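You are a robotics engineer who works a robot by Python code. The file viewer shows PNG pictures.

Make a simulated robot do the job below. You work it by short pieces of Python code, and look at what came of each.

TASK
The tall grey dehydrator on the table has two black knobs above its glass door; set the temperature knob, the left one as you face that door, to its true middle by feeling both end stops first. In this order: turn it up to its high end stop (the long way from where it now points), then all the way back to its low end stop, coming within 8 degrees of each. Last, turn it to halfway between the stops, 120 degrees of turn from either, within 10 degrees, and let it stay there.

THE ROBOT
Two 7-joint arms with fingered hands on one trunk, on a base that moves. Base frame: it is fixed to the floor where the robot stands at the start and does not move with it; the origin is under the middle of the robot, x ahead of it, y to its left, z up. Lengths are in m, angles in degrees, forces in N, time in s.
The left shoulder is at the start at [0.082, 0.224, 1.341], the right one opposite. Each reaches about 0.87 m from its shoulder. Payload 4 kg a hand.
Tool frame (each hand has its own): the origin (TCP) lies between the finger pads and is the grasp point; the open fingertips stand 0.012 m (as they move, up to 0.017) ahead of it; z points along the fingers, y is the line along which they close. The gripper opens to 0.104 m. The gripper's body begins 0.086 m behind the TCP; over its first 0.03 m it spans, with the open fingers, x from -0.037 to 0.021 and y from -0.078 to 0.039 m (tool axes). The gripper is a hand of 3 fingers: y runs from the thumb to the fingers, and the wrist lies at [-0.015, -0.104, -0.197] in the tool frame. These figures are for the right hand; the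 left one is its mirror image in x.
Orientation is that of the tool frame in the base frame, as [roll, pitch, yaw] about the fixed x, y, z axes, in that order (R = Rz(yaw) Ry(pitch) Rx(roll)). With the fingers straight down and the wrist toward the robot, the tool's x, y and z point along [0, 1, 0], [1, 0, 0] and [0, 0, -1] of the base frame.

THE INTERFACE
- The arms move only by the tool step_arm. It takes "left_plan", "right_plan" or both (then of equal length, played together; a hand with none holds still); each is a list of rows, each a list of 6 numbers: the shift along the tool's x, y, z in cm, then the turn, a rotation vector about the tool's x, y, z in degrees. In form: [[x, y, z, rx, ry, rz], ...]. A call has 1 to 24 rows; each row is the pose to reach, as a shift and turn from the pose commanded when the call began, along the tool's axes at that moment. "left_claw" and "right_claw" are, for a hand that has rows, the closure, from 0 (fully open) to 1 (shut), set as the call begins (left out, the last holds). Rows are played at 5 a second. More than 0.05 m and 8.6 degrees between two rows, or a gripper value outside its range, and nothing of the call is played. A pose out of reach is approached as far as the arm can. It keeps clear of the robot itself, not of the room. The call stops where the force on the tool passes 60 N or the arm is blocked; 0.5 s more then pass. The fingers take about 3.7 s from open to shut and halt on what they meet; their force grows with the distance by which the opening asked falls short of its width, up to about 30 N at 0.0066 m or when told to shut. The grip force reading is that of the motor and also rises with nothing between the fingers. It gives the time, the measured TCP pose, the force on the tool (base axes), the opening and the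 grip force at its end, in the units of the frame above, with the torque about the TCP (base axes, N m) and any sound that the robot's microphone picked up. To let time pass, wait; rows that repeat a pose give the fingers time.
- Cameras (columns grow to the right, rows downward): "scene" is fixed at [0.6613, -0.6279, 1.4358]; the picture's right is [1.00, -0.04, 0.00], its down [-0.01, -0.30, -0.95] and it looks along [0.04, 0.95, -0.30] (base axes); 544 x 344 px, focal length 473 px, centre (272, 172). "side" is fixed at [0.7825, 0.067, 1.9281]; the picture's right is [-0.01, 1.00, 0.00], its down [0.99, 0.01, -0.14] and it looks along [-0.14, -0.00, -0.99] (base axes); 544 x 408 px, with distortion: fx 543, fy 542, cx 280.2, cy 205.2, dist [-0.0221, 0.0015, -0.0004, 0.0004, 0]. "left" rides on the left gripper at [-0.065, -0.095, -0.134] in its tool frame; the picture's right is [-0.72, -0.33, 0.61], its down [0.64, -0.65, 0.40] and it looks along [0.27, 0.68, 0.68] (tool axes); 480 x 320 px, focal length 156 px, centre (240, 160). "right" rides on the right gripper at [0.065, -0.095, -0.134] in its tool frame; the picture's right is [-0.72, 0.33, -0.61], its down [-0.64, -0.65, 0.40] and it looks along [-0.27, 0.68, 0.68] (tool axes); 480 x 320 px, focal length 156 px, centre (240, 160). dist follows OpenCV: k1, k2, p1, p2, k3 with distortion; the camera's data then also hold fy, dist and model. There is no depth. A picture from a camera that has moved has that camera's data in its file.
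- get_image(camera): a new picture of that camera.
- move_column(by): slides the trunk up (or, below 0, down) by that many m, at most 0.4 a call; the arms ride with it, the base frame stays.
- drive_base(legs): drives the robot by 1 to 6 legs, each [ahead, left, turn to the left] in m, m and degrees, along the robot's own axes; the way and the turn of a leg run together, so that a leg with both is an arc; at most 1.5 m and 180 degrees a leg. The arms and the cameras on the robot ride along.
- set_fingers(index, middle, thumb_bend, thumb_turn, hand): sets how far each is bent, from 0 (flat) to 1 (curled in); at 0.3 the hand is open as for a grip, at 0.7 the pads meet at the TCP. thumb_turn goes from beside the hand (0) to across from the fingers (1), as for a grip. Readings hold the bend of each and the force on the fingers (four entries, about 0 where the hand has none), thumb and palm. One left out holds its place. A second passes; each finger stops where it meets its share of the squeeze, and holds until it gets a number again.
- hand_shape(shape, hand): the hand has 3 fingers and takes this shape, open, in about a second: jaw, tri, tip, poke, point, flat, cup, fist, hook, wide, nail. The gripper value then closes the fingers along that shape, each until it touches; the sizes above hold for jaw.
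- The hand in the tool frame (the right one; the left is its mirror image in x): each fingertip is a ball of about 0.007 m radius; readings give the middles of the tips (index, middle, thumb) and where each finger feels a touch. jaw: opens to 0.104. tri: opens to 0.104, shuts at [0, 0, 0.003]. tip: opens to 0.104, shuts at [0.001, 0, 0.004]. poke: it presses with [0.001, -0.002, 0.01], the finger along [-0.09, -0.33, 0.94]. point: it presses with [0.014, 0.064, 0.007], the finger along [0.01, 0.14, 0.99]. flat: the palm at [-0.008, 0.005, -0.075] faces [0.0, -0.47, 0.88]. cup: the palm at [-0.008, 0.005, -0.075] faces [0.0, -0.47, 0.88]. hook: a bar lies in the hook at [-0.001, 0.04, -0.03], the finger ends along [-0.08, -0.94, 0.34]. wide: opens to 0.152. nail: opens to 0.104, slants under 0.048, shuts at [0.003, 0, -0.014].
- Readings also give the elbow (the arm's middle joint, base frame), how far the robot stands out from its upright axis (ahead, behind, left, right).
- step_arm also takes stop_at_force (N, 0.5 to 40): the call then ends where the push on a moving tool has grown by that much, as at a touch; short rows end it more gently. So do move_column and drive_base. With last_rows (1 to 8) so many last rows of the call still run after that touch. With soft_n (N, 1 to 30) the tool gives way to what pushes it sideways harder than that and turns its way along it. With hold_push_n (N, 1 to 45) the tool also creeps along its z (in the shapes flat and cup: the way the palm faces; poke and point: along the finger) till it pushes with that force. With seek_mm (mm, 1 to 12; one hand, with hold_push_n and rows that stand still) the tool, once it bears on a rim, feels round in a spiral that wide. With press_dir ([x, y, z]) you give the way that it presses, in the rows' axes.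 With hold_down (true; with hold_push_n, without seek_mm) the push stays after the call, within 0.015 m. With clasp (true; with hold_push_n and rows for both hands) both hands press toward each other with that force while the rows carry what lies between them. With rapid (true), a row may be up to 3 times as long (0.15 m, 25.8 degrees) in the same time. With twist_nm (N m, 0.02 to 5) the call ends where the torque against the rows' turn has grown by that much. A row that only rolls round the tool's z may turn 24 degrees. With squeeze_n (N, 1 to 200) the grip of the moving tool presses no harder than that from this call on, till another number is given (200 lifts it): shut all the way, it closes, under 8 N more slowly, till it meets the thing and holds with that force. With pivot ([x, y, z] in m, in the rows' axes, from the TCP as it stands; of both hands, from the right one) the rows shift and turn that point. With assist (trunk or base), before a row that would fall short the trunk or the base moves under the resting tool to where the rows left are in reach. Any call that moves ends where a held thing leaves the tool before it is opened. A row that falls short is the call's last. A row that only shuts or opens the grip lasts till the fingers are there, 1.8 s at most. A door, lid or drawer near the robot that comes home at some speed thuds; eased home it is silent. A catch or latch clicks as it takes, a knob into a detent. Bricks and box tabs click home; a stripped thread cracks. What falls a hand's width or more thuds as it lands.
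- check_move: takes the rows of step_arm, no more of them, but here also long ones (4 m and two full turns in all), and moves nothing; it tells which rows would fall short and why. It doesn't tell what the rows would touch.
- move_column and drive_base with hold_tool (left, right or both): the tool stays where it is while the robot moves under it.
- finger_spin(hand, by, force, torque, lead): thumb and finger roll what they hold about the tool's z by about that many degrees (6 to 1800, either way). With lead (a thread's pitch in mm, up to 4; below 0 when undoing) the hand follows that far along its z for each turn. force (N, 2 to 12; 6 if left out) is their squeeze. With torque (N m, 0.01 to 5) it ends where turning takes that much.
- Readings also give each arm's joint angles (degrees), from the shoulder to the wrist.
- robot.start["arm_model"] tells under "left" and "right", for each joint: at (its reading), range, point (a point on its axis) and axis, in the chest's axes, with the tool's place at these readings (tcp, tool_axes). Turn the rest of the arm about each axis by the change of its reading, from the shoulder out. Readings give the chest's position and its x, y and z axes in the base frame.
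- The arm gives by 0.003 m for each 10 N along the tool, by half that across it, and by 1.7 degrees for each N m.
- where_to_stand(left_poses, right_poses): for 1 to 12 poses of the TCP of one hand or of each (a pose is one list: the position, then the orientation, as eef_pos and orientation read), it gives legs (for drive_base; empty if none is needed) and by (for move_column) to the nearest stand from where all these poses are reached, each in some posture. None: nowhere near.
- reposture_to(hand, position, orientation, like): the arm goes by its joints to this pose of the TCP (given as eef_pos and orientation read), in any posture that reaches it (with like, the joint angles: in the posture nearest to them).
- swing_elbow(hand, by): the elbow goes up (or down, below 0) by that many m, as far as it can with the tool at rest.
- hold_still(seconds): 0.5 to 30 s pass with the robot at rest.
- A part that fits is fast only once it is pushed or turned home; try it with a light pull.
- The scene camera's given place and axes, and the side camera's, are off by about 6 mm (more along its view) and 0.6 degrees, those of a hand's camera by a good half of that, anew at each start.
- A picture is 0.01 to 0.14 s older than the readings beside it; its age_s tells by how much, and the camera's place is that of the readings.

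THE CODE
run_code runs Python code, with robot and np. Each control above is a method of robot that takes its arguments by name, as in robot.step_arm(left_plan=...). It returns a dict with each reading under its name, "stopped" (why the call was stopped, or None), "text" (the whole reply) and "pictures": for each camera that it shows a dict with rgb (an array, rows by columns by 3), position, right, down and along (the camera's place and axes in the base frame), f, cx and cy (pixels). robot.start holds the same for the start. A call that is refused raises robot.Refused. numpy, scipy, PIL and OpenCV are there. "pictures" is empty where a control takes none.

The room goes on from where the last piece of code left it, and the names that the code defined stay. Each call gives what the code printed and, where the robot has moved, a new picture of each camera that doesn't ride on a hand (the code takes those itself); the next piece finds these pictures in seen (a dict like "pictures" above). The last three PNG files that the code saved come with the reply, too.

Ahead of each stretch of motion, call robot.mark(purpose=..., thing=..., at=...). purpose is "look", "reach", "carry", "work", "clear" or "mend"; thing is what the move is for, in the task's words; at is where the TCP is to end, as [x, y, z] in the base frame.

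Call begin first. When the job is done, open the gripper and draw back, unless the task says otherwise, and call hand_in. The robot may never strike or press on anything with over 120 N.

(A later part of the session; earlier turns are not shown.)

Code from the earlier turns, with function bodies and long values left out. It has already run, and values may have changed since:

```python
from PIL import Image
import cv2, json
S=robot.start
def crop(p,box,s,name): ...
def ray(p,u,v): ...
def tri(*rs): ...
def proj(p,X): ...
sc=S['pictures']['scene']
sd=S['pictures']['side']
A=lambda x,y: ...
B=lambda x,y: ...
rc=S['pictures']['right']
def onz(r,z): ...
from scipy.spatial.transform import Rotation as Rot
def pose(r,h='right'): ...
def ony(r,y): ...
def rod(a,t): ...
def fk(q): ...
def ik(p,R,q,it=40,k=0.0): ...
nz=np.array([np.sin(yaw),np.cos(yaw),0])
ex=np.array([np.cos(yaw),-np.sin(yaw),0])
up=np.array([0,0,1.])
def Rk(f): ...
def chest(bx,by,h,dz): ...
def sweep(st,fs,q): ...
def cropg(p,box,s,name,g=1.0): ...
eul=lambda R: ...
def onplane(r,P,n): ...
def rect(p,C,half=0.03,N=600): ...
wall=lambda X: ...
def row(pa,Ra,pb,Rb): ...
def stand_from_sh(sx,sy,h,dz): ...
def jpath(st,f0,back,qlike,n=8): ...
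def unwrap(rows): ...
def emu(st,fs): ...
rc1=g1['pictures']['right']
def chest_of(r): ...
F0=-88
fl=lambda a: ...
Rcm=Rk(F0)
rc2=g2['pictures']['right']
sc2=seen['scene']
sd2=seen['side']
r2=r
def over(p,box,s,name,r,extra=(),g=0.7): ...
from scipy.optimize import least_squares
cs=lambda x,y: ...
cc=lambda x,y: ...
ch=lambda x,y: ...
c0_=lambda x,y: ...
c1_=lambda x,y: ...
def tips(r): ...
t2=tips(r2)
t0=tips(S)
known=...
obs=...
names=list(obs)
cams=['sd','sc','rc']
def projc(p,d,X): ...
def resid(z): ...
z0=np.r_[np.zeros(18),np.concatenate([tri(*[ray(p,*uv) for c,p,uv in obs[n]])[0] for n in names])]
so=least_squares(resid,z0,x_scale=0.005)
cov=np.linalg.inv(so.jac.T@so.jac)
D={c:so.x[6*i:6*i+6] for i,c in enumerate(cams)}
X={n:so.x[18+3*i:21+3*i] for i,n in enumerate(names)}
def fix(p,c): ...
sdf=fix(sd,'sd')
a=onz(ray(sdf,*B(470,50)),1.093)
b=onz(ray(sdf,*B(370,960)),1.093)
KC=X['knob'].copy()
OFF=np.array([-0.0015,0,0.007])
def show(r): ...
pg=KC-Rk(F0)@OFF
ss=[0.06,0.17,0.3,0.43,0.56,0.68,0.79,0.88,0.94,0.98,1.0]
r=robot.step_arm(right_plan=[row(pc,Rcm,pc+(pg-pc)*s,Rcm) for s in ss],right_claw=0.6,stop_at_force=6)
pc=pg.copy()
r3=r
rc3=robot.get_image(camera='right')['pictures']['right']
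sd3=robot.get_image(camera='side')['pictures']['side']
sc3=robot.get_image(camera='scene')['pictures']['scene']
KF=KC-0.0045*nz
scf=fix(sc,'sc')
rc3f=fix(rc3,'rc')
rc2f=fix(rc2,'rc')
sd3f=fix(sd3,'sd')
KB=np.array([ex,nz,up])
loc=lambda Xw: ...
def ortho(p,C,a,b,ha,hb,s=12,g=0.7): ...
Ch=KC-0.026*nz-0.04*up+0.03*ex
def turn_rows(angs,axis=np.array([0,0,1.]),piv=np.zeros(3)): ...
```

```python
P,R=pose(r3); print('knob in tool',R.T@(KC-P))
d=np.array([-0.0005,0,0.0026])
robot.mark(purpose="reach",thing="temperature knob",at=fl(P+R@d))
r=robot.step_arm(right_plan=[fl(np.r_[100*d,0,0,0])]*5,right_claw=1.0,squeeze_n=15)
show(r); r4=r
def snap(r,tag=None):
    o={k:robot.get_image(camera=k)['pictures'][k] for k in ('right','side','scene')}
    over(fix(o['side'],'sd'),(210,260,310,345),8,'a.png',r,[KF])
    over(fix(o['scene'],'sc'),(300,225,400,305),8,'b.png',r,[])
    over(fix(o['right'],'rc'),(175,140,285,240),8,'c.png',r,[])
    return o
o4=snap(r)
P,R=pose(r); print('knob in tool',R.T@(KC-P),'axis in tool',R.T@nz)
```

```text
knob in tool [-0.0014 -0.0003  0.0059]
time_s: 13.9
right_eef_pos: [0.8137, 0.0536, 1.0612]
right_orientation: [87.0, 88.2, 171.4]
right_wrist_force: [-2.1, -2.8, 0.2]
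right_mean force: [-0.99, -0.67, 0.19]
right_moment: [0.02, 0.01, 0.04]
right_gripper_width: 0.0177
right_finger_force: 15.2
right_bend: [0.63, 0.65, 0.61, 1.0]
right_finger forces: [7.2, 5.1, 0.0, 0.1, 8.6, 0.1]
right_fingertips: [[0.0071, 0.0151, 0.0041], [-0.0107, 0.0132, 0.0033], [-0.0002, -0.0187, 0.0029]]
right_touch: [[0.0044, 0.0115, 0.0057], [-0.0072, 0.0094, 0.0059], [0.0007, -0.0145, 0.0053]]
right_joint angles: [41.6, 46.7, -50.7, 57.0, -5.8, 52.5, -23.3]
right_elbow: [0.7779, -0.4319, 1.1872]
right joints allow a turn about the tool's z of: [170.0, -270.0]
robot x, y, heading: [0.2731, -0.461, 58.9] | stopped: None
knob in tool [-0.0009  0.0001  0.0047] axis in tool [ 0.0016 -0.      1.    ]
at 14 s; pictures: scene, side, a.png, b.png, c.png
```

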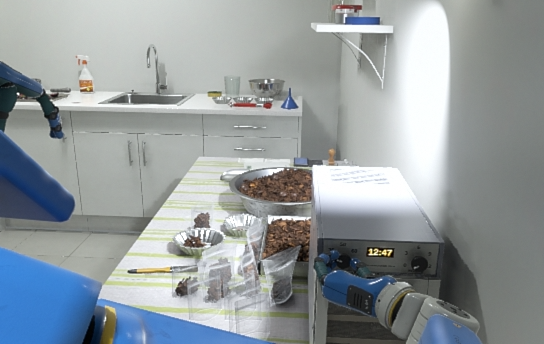

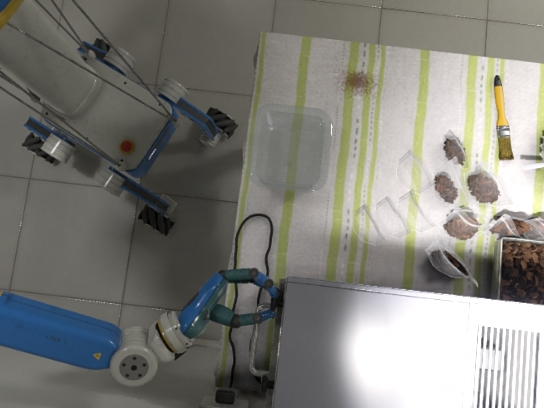

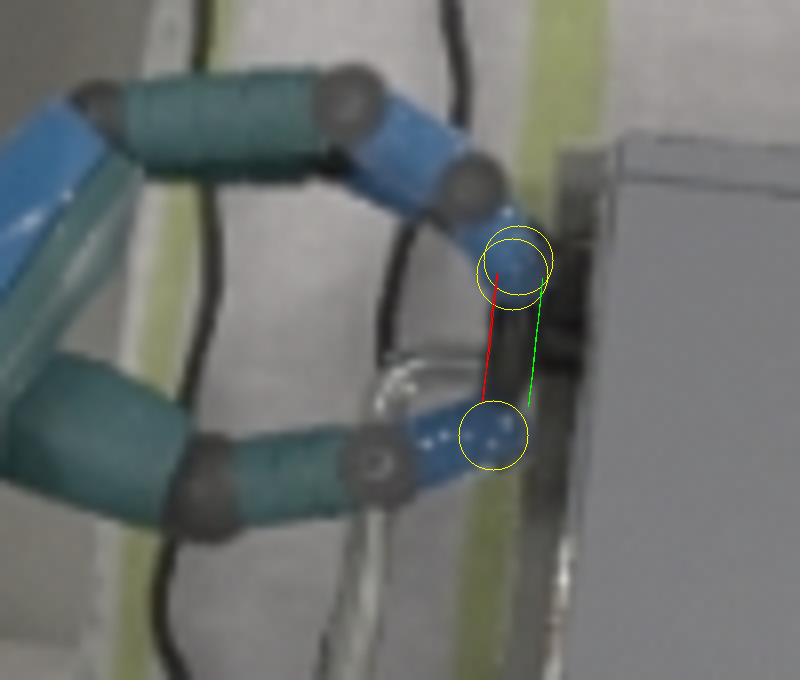

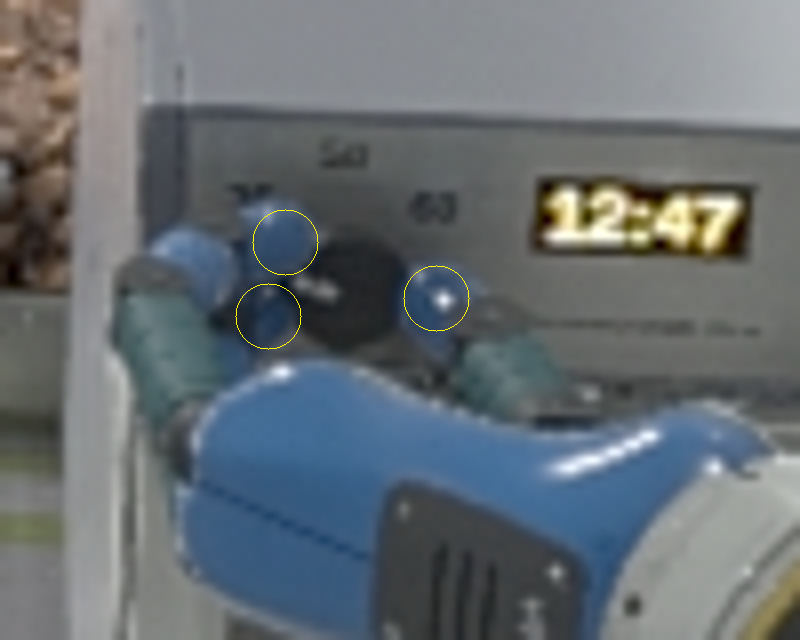

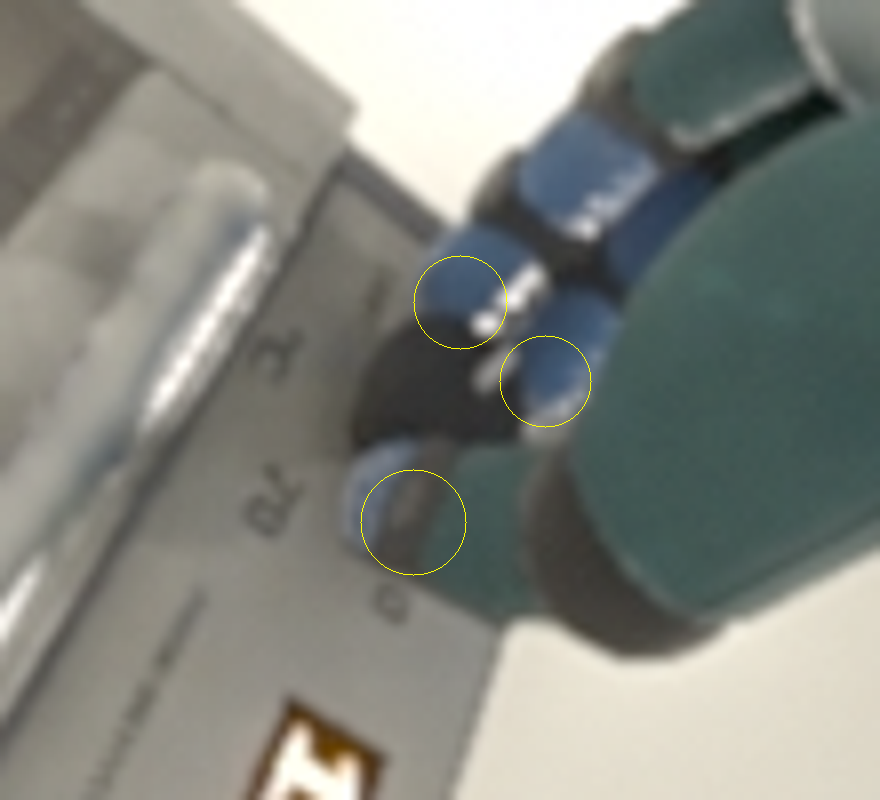

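```python
def fang(r):
    P,R=pose(r); y=R[:,1]; return np.degrees(np.arctan2(y@ex,y@up))
PIV=[-0.0003,-0.0007,0.0]
robot.mark(purpose="work",thing="temperature knob, up to its high end stop",at=fl(P))
angs=[3,9,17,28,40,52,64,76,88,100,112,124,136,148,159,168,175,181,185,189,193,197,201,205]
rows=[[0,0,min(0.1,0.05*(i+1)),0,0,a] for i,a in enumerate(angs)]
try:
    r=robot.step_arm(right_plan=rows,twist_nm=0.15,pivot=PIV)
    show(r); r5=r
    print('f',fang(r4),'->',fang(r),'turned',fang(r)-fang(r4),'torque',np.array(r['right_moment'])@nz)
    o5=snap(r)
except robot.Refused as e: print('refused',e)
```

```text
time_s: 19.4
right_eef_pos: [0.8152, 0.0527, 1.0625]
right_orientation: [-89.9, -66.5, -5.6]
right_wrist_force: [0.8, -3.0, 2.3]
right_moment: [-0.03, -0.13, -0.05]
right_gripper_width: 0.0164
right_finger_force: 14.8
right_bend: [0.65, 0.65, 0.62, 1.0]
right_finger forces: [9.7, 5.9, 0.1, 0.0, 12.6, 0.0]
right_fingertips: [[0.0056, 0.014, 0.0044], [-0.0112, 0.0128, 0.005], [-0.0026, -0.0192, 0.0021]]
right_touch: [[0.0042, 0.0102, 0.0056], [-0.0083, 0.0103, 0.0068], [-0.0009, -0.0134, 0.0045]]
right_joint angles: [17.0, 13.7, -13.8, 90.7, 150.7, 38.7, -23.6]
right_elbow: [0.6194, -0.4467, 1.0471]
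right joints allow a turn about the tool's z of: [10.0, -360.0]
robot x, y, heading: [0.2731, -0.461, 58.9]
stopped in row 24 (right hand): the torque grew by the amount asked; the commanded pose is now the measured one | stopped: stopped in row 24 (right hand): the torque grew by the amount asked; the commanded pose is now the measured one
f -88.20246764705215 -> 113.50000000000001 turned 201.70246764705217 torque -0.13230704899041254
at 19 s; pictures: scene, side, a.png, b.png, c.png
```

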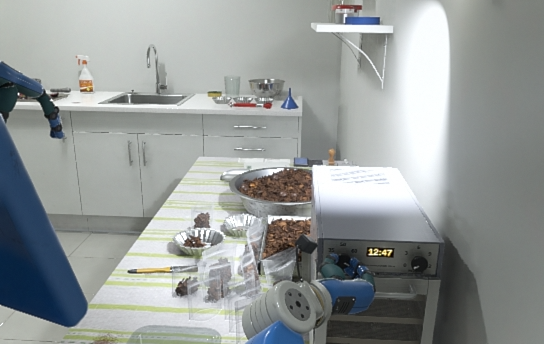

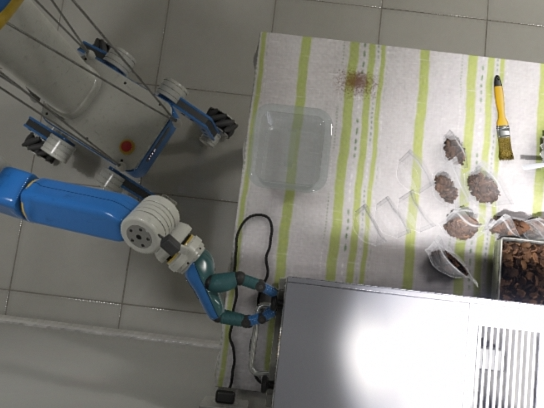

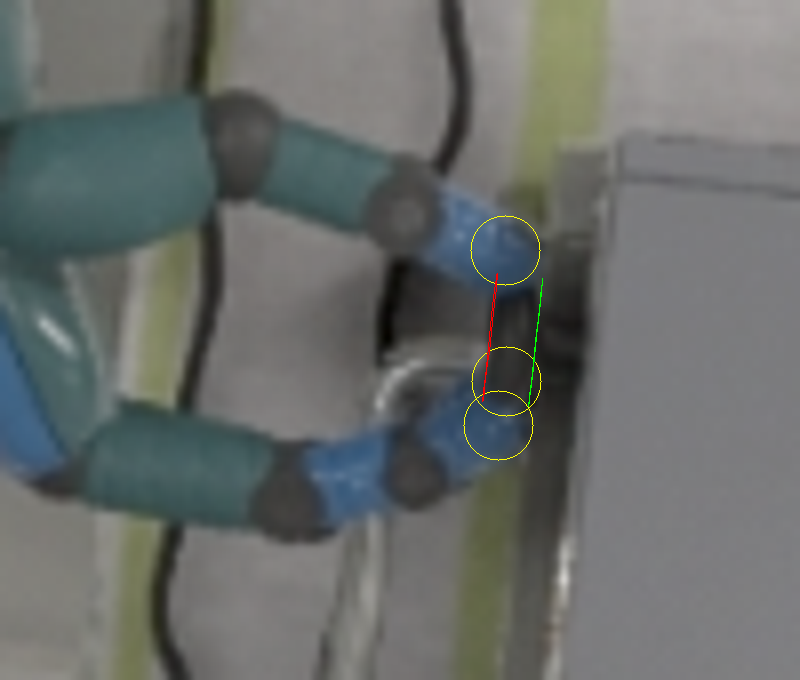

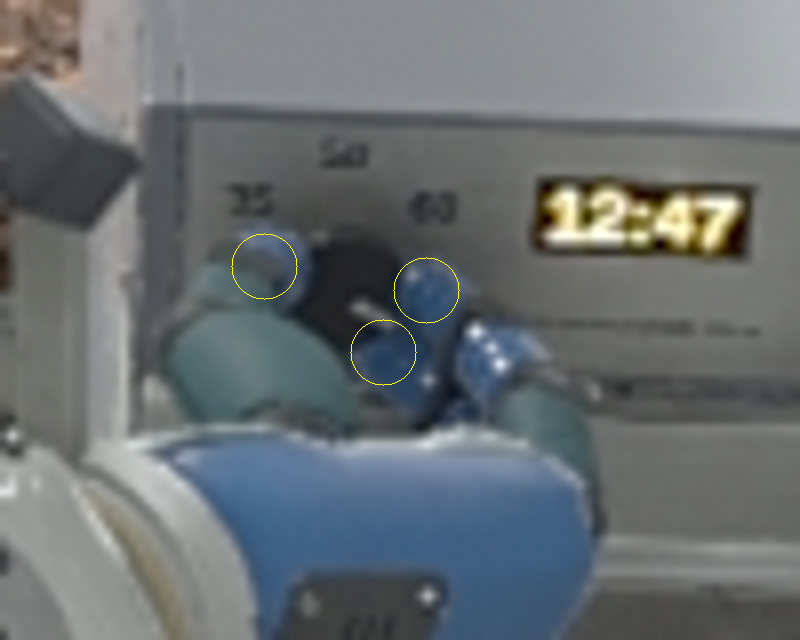

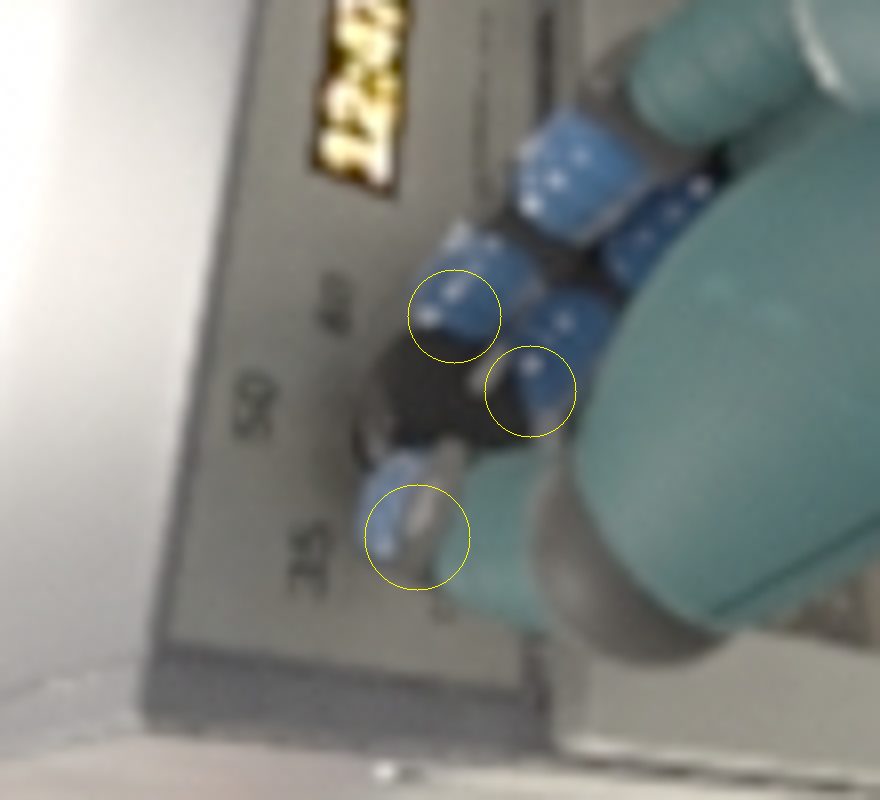

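```python
def dial(p,c,lines=(),g=0.6):
    im=rect(fix(p,c),KF,half=0.02,N=400); im=(255*(im/255.)**g).astype(np.uint8)
    cv2.circle(im,(200,200),135,(255,0,0),1)
    for t in lines:
        s,co=np.sin(np.radians(t)),np.cos(np.radians(t))
        cv2.line(im,(200,200),(int(200+190*s),int(200-190*co)),(255,0,0),1)
    return im
Image.fromarray(np.vstack([np.hstack([dial(sc,'sc',[-72]),dial(o4['scene'],'sc',[-72]),dial(o5['scene'],'sc',[120])]),
 np.hstack([dial(rc3,'rc',[-72]),dial(o4['right'],'rc',[-72]),dial(o5['right'],'rc',[120])])])).save('a.png')
P,R=pose(r5); print('knob in tool',R.T@(KC-P),'axis in tool',R.T@nz)
print(robot.check_move(right_plan=turn_rows([-40,-80,-120,-160,-200,-230,-245,-255,-265,-200,-130]))['text'])
```

```text
knob in tool [-0.001  -0.0013  0.0055] axis in tool [0.     0.0017 1.    ]
every row is in reach
right fingertips at the last pose, as now bent (base frame): [[0.807, 0.058, 1.073], [0.823, 0.058, 1.077], [0.824, 0.055, 1.044]]
at 19 s; pictures: scene, side, a.png
```

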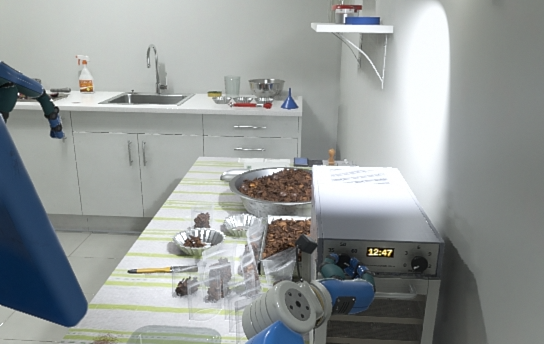

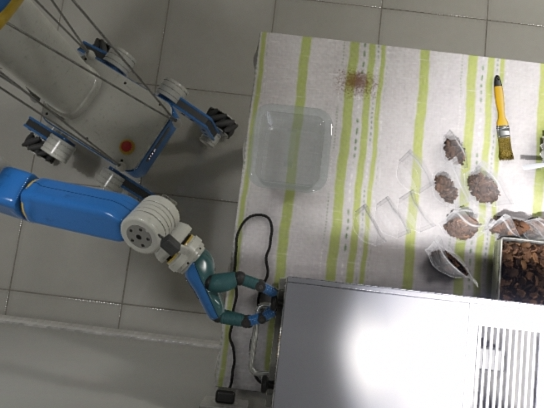

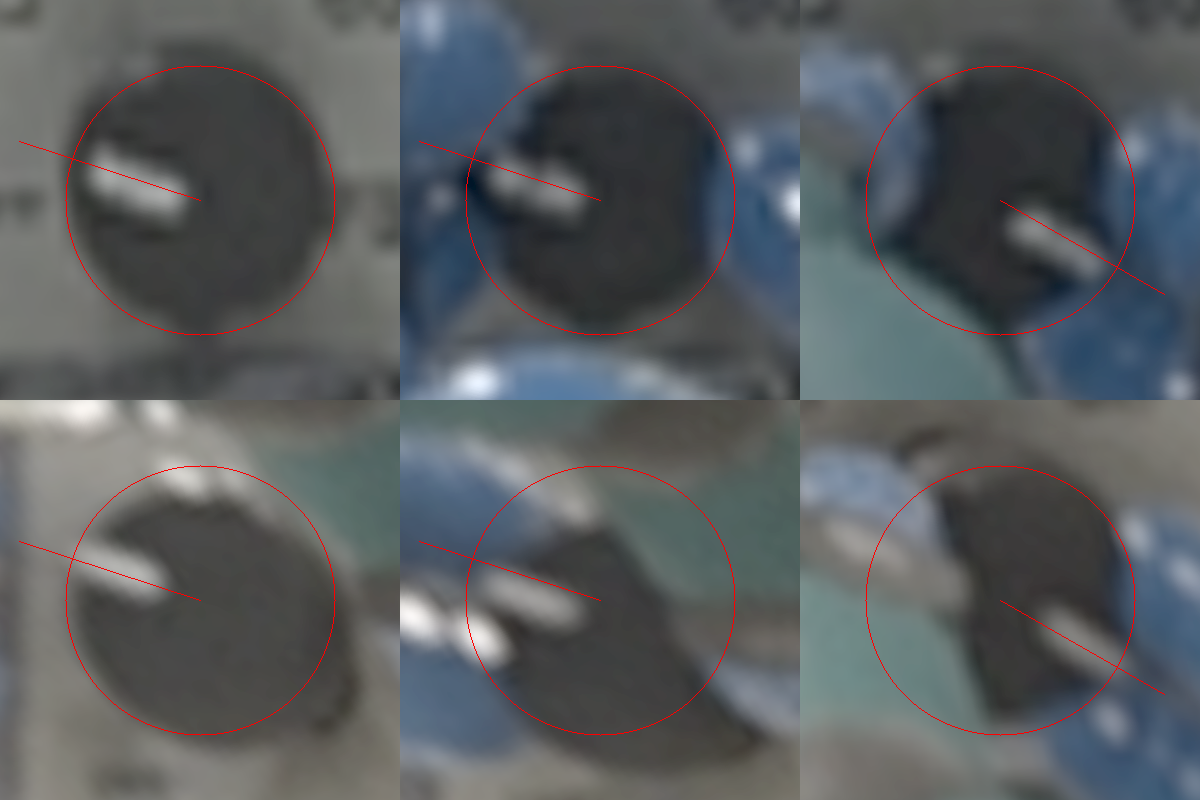

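```python
robot.mark(purpose="work",thing="temperature knob, back to its low end stop",at=fl(P))
angs=[4,12,24,37,51,65,79,93,107,121,135,149,163,177,191,204,216,227,236,243,248,253,257,261]
r=robot.step_arm(right_plan=[[0,0,0,0,0,-a] for a in angs],twist_nm=0.27,pivot=[-0.0015,-0.0011,0.0])
show(r); r6=r
print('f',fang(r5),'->',fang(r),'turned',fang(r)-fang(r5),'torque',np.array(r['right_moment'])@nz)
o6=snap(r)
Image.fromarray(np.hstack([dial(o6['scene'],'sc',[-120]),dial(o6['right'],'rc',[-120])])).save('b.png')
P,R=pose(r); print('knob in tool',R.T@(KC-P),'axis in tool',R.T@nz)
```

```text
time_s: 24.6
right_eef_pos: [0.8136, 0.0528, 1.0594]
right_orientation: [-90.0, 32.6, -5.2]
right_wrist_force: [-2.7, -4.0, 3.0]
right_moment: [-0.02, 0.08, 0.03]
right_gripper_width: 0.0169
right_finger_force: 15.4
right_bend: [0.66, 0.67, 0.6, 1.0]
right_finger forces: [8.1, 5.5, 0.1, 0.0, 12.1, 0.0]
right_fingertips: [[0.0063, 0.0125, 0.0043], [-0.0112, 0.0117, 0.0037], [0.0033, -0.0189, 0.0035]]
right_touch: [[0.0051, 0.0091, 0.0046], [-0.0078, 0.0078, 0.0059], [0.0016, -0.0143, 0.0046]]
right_joint angles: [61.1, 62.4, -82.4, 82.2, -26.6, 14.2, -35.5]
right_elbow: [0.8137, -0.4371, 1.2995]
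right joints allow a turn about the tool's z of: [270.0, -210.0]
robot x, y, heading: [0.2731, -0.461, 58.9] | stopped: None
f 113.50000000000001 -> -147.400633750144 turned -260.90063375014404 torque 0.07766653400336351
knob in tool [-0.0015 -0.0023  0.0055] axis in tool [ 0.0059 -0.0038  1.    ]
at 25 s; pictures: scene, side, a.png, c.png, b.png
```

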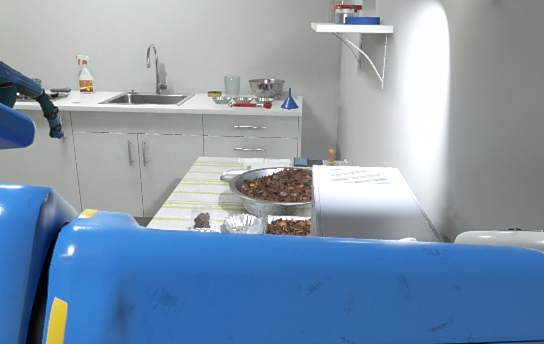

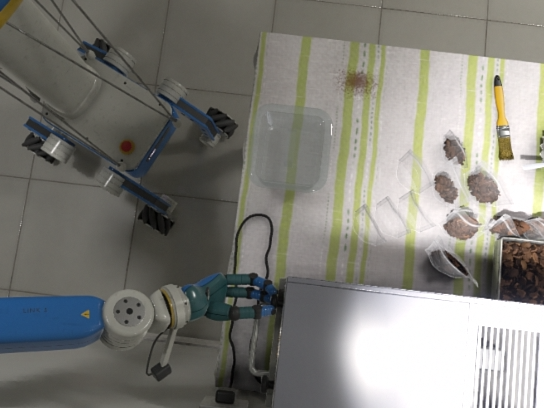

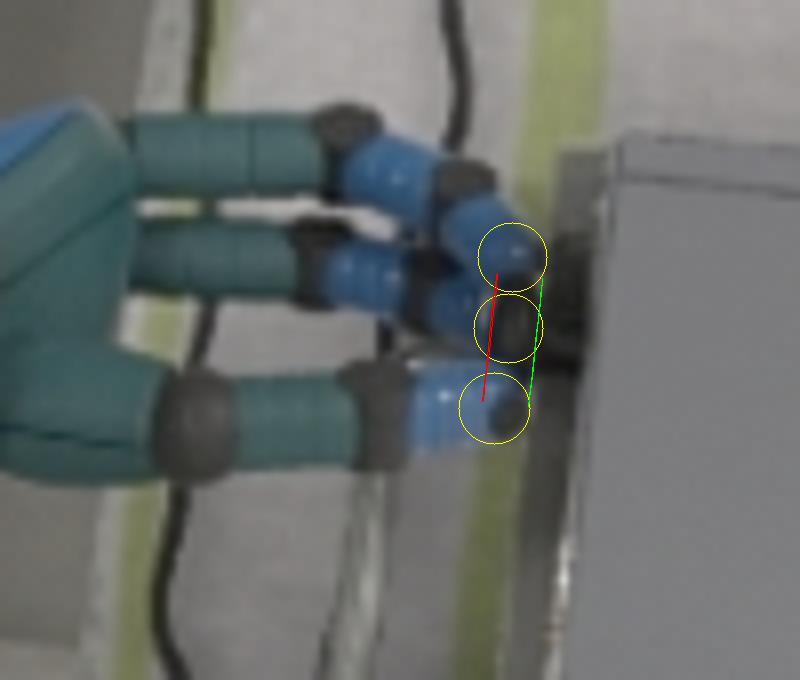

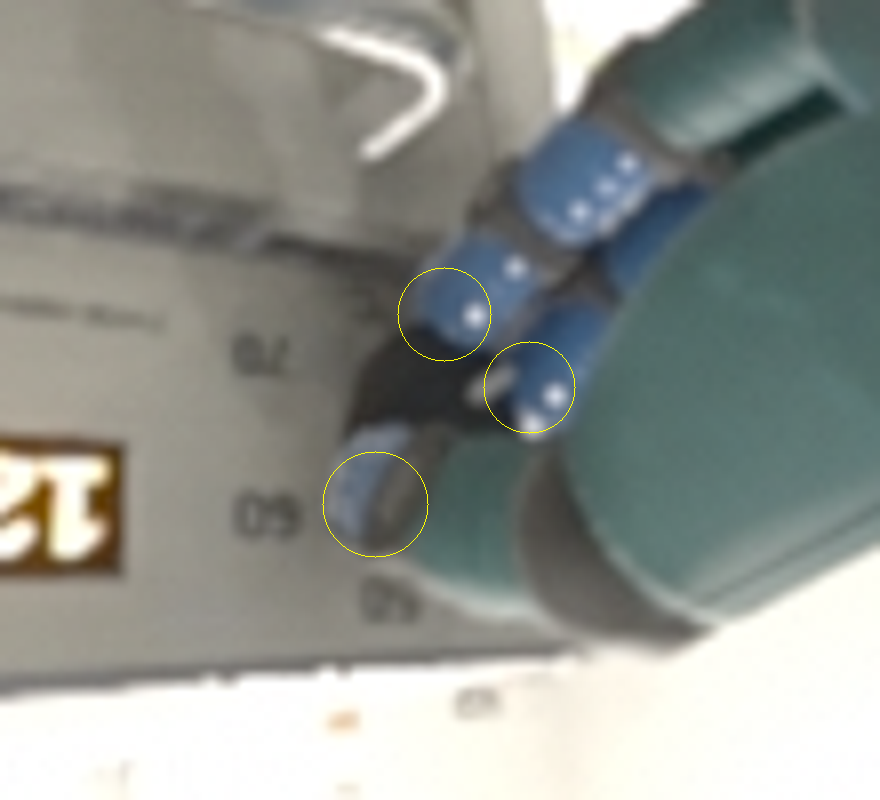

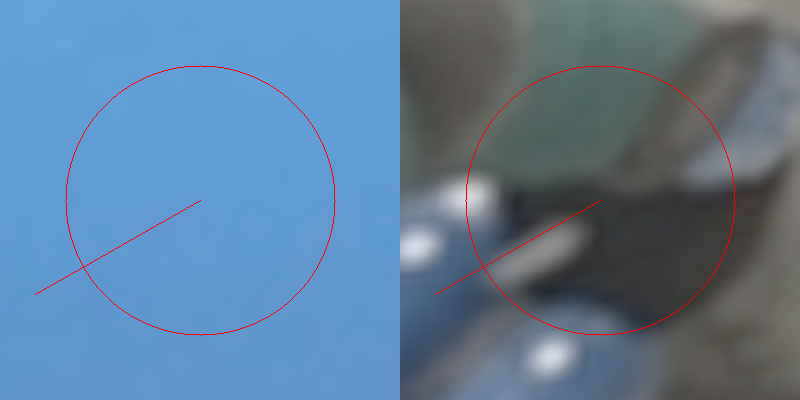

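```python
r=robot.step_arm(right_plan=[[0,0,0,0,0,-a] for a in (2,4,6,7.5)],twist_nm=0.07,pivot=[-0.0005,-0.002,0.0])
show(r); r7=r
print('f',fang(r6),'->',fang(r),'torque',np.array(r['right_moment'])@nz)
o7=snap(r)
Image.fromarray(np.hstack([dial(o6['right'],'rc',[-120]),dial(o7['right'],'rc',[-120])])).resize((1200,600)).save('b.png')
P,R=pose(r); print('knob in tool',R.T@(KC-P),'axis in tool',R.T@nz)
```

```text
time_s: 25.7
right_eef_pos: [0.8136, 0.0514, 1.0598]
right_orientation: [-89.9, 25.0, -5.3]
right_wrist_force: [-3.8, -4.5, 1.5]
right_moment: [-0.05, 0.16, 0.03]
right_gripper_width: 0.0167
right_finger_force: 15.0
right_bend: [0.66, 0.67, 0.61, 1.0]
right_finger forces: [8.9, 7.5, 0.0, 0.1, 12.4, 0.0]
right_fingertips: [[0.0063, 0.0125, 0.0043], [-0.0112, 0.0117, 0.0037], [0.0033, -0.0184, 0.0021]]
right_touch: [[0.0037, 0.0087, 0.005], [-0.0083, 0.0074, 0.0058], [0.0017, -0.0147, 0.0052]]
right_joint angles: [66.8, 63.2, -90.7, 85.2, -30.5, 7.6, -33.7]
right_elbow: [0.8179, -0.433, 1.3188]
right joints allow a turn about the tool's z of: [280.0, -210.0]
robot x, y, heading: [0.2731, -0.461, 58.9] | stopped: None
f -147.400633750144 -> -154.99982628454654 torque 0.15435723900913553
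knob in tool [-0.0011 -0.0021  0.0069] axis in tool [ 0.0047 -0.0005  1.    ]
at 26 s; pictures: scene, side, a.png, c.png, b.png
```

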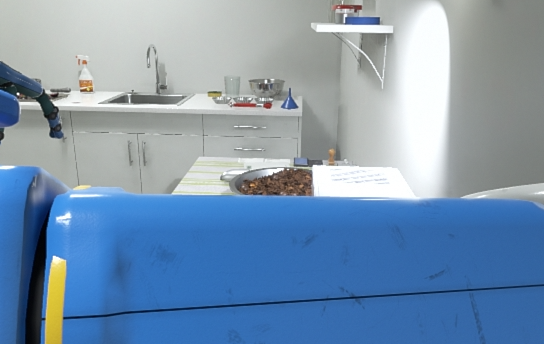

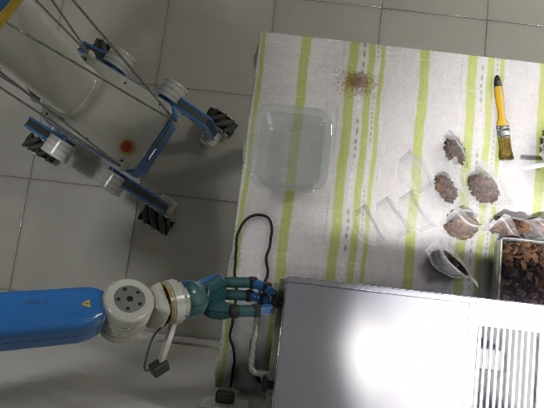

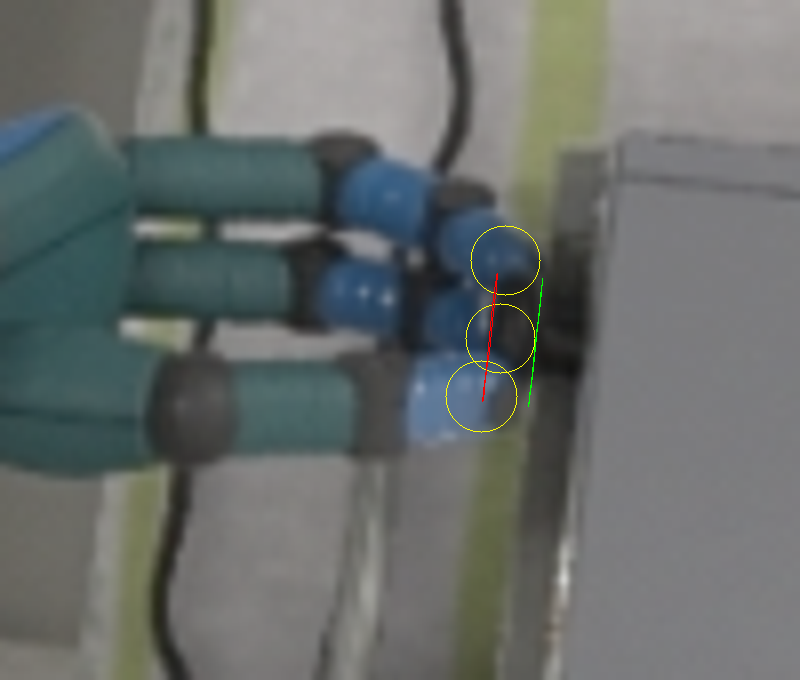

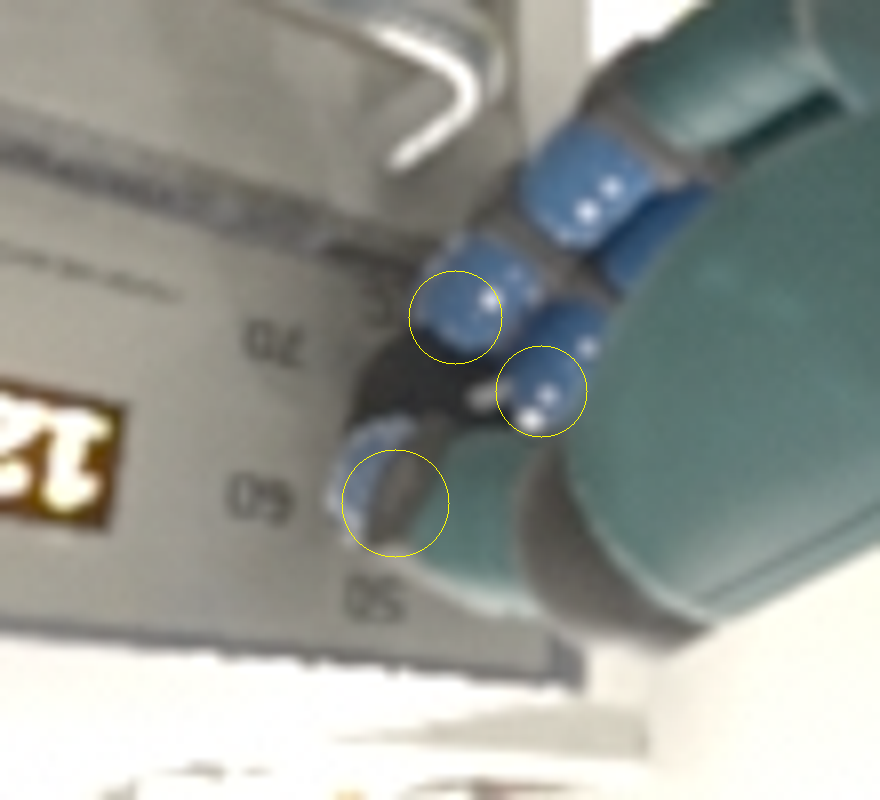

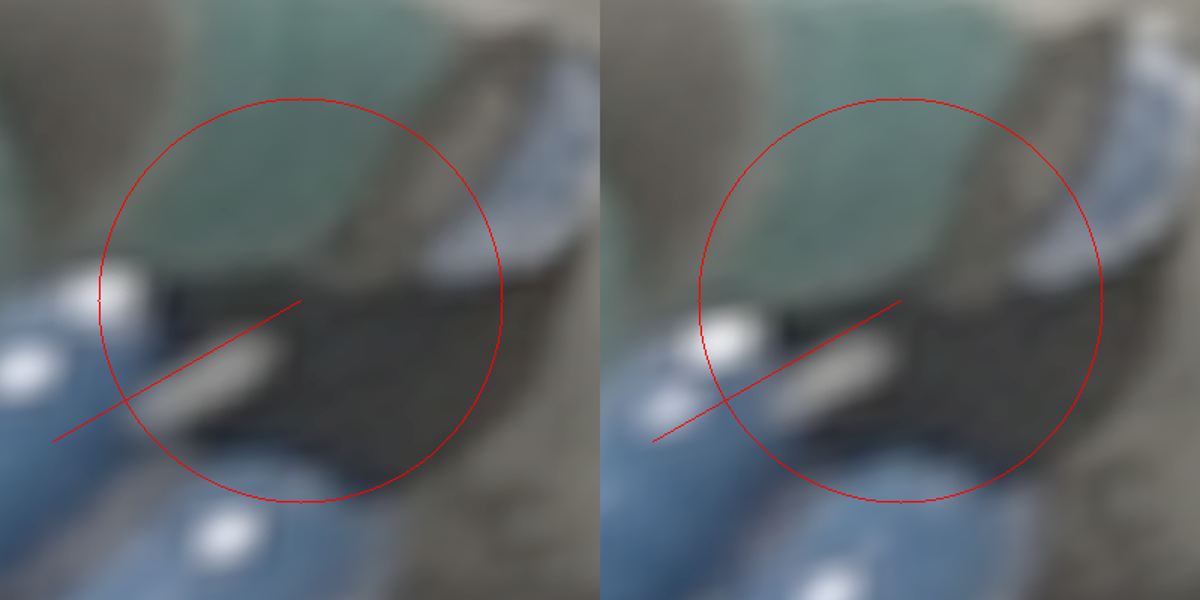

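```python
fm=(fang(r5)+fang(r7))/2+1.0; tot=fm-fang(r7); print(fm,tot)
robot.mark(purpose="work",thing="temperature knob, to halfway between the stops",at=fl(P))
prof=np.array([3,10,21,34,48,62,76,90,103,115,124,131,135])/135
r=robot.step_arm(right_plan=[[0,0,0,0,0,float(a*tot)] for a in prof],pivot=[-0.0005,-0.0021,0.0])
show(r); r8=r
print('f',fang(r),'torque',np.array(r['right_moment'])@nz)
o8=snap(r)
Image.fromarray(np.hstack([dial(o8['scene'],'sc',[-10,0,10]),dial(o8['right'],'rc',[-10,0,10])])).resize((1200,600)).save('a.png')
P,R=pose(r); print('knob in tool',R.T@(KC-P),'axis in tool',R.T@nz)
```

```text
-19.749913142273265 135.24991314227327
time_s: 28.9
right_eef_pos: [0.8115, 0.0507, 1.0632]
right_orientation: [89.9, 20.3, 174.7]
right_wrist_force: [-4.5, -6.6, -0.6]
right_moment: [0.06, 0.0, 0.04]
right_gripper_width: 0.0155
right_finger_force: 14.7
right_bend: [0.66, 0.65, 0.61, 1.0]
right_finger forces: [9.6, 6.3, 0.0, 0.0, 11.1, 0.0]
right_fingertips: [[0.0047, 0.0113, 0.0038], [-0.0108, 0.0115, 0.0038], [0.0005, -0.018, 0.002]]
right_touch: [[0.004, 0.0086, 0.0063], [-0.0089, 0.0089, 0.0057], [0.0001, -0.0129, 0.0052]]
right_joint angles: [36.6, 32.2, -46.2, 43.5, 30.4, 67.5, 3.8]
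right_elbow: [0.7267, -0.403, 1.1306]
right joints allow a turn about the tool's z of: [140.0, -340.0]
robot x, y, heading: [0.2731, -0.461, 58.9] | stopped: None
f -20.299253362794715 torque 0.005854973985548967
knob in tool [-0.0014 -0.0017  0.0078] axis in tool [-0.0049 -0.0036  1.    ]
at 29 s; pictures: scene, side, b.png, c.png, a.png
```

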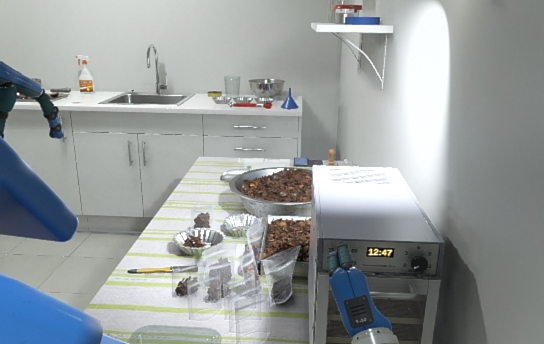

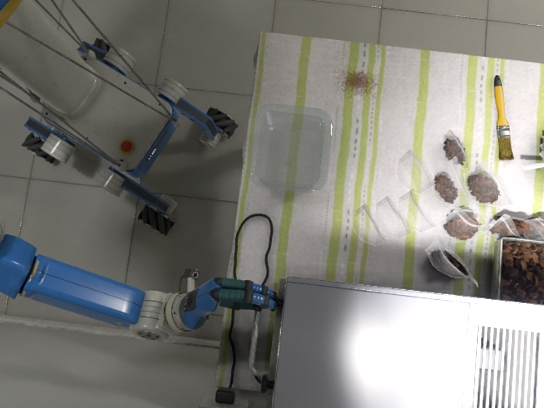

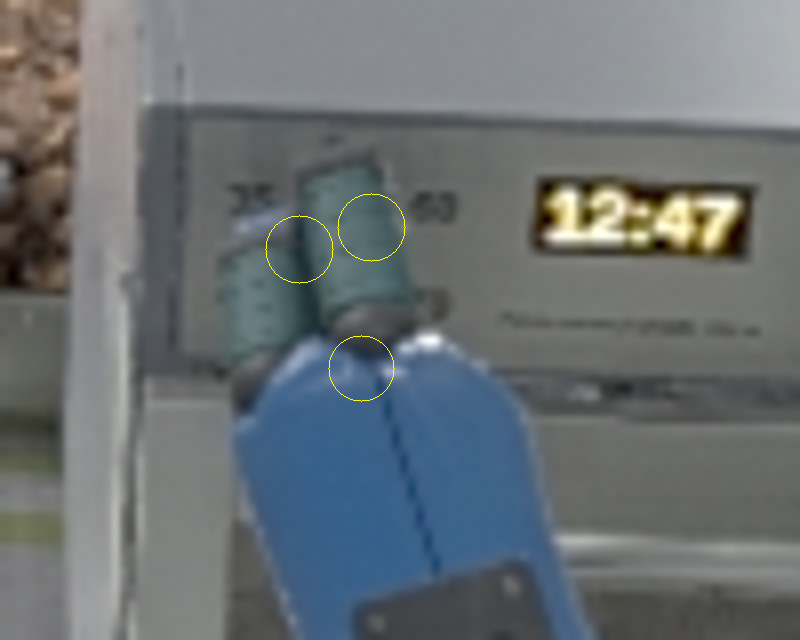

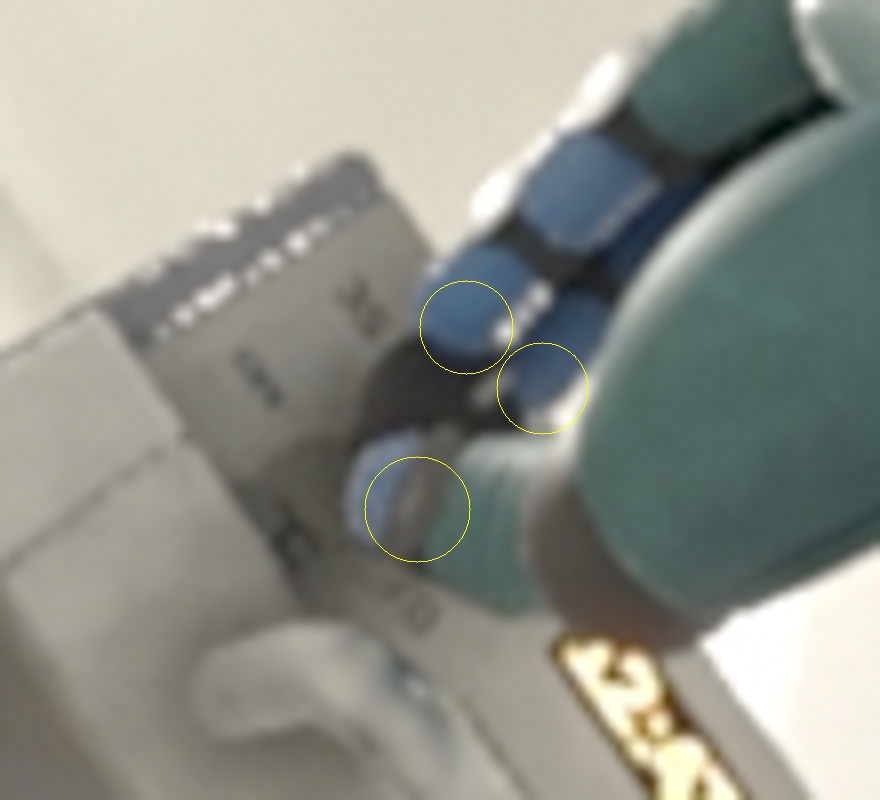

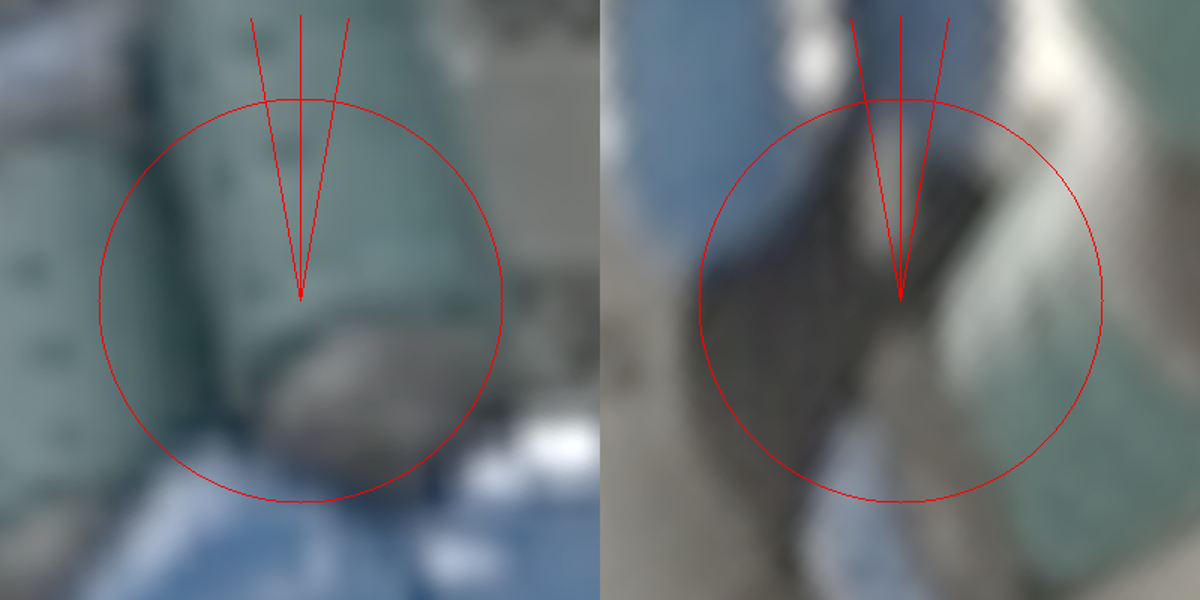

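```python
robot.mark(purpose="clear",thing="temperature knob",at=fl(P-0.13*nz))
rows=[[0,0,z,0,0,0] for z in (-0.05,-0.1,-0.15,-0.2,-0.6,-1.6,-3.0,-4.4,-5.5)]
r=robot.step_arm(right_plan=rows,right_claw=0.68)
show(r); r9=r
o9=snap(r)
Image.fromarray(np.hstack([dial(o9['scene'],'sc',[-10,10]),dial(o9['right'],'rc',[-10,10])])).resize((1200,600)).save('b.png')
```

```text
time_s: 32.3
right_eef_pos: [0.8107, -0.0009, 1.0628]
right_orientation: [90.1, 19.9, 174.4]
right_wrist_force: [-0.3, -0.3, 0.4]
right_moment: [0.0, -0.01, 0.02]
right_gripper_width: 0.0355
right_finger_force: 0.0
right_bend: [0.58, 0.57, 0.56, 1.0]
right_finger forces: [0.1, 0.0, 0.0, 0.0, 0.0, 0.1]
right_fingertips: [[0.0065, 0.0235, 0.0036], [-0.0107, 0.0244, 0.0034], [0.0001, -0.025, 0.0024]]
right_joint angles: [27.1, 40.0, -43.2, 59.8, 31.6, 63.7, 0.5]
right_elbow: [0.738, -0.4703, 1.1205]
right joints allow a turn about the tool's z of: [140.0, -330.0]
robot x, y, heading: [0.2731, -0.461, 58.9] | stopped: None
at 32 s; pictures: scene, side, a.png, c.png, b.png
```

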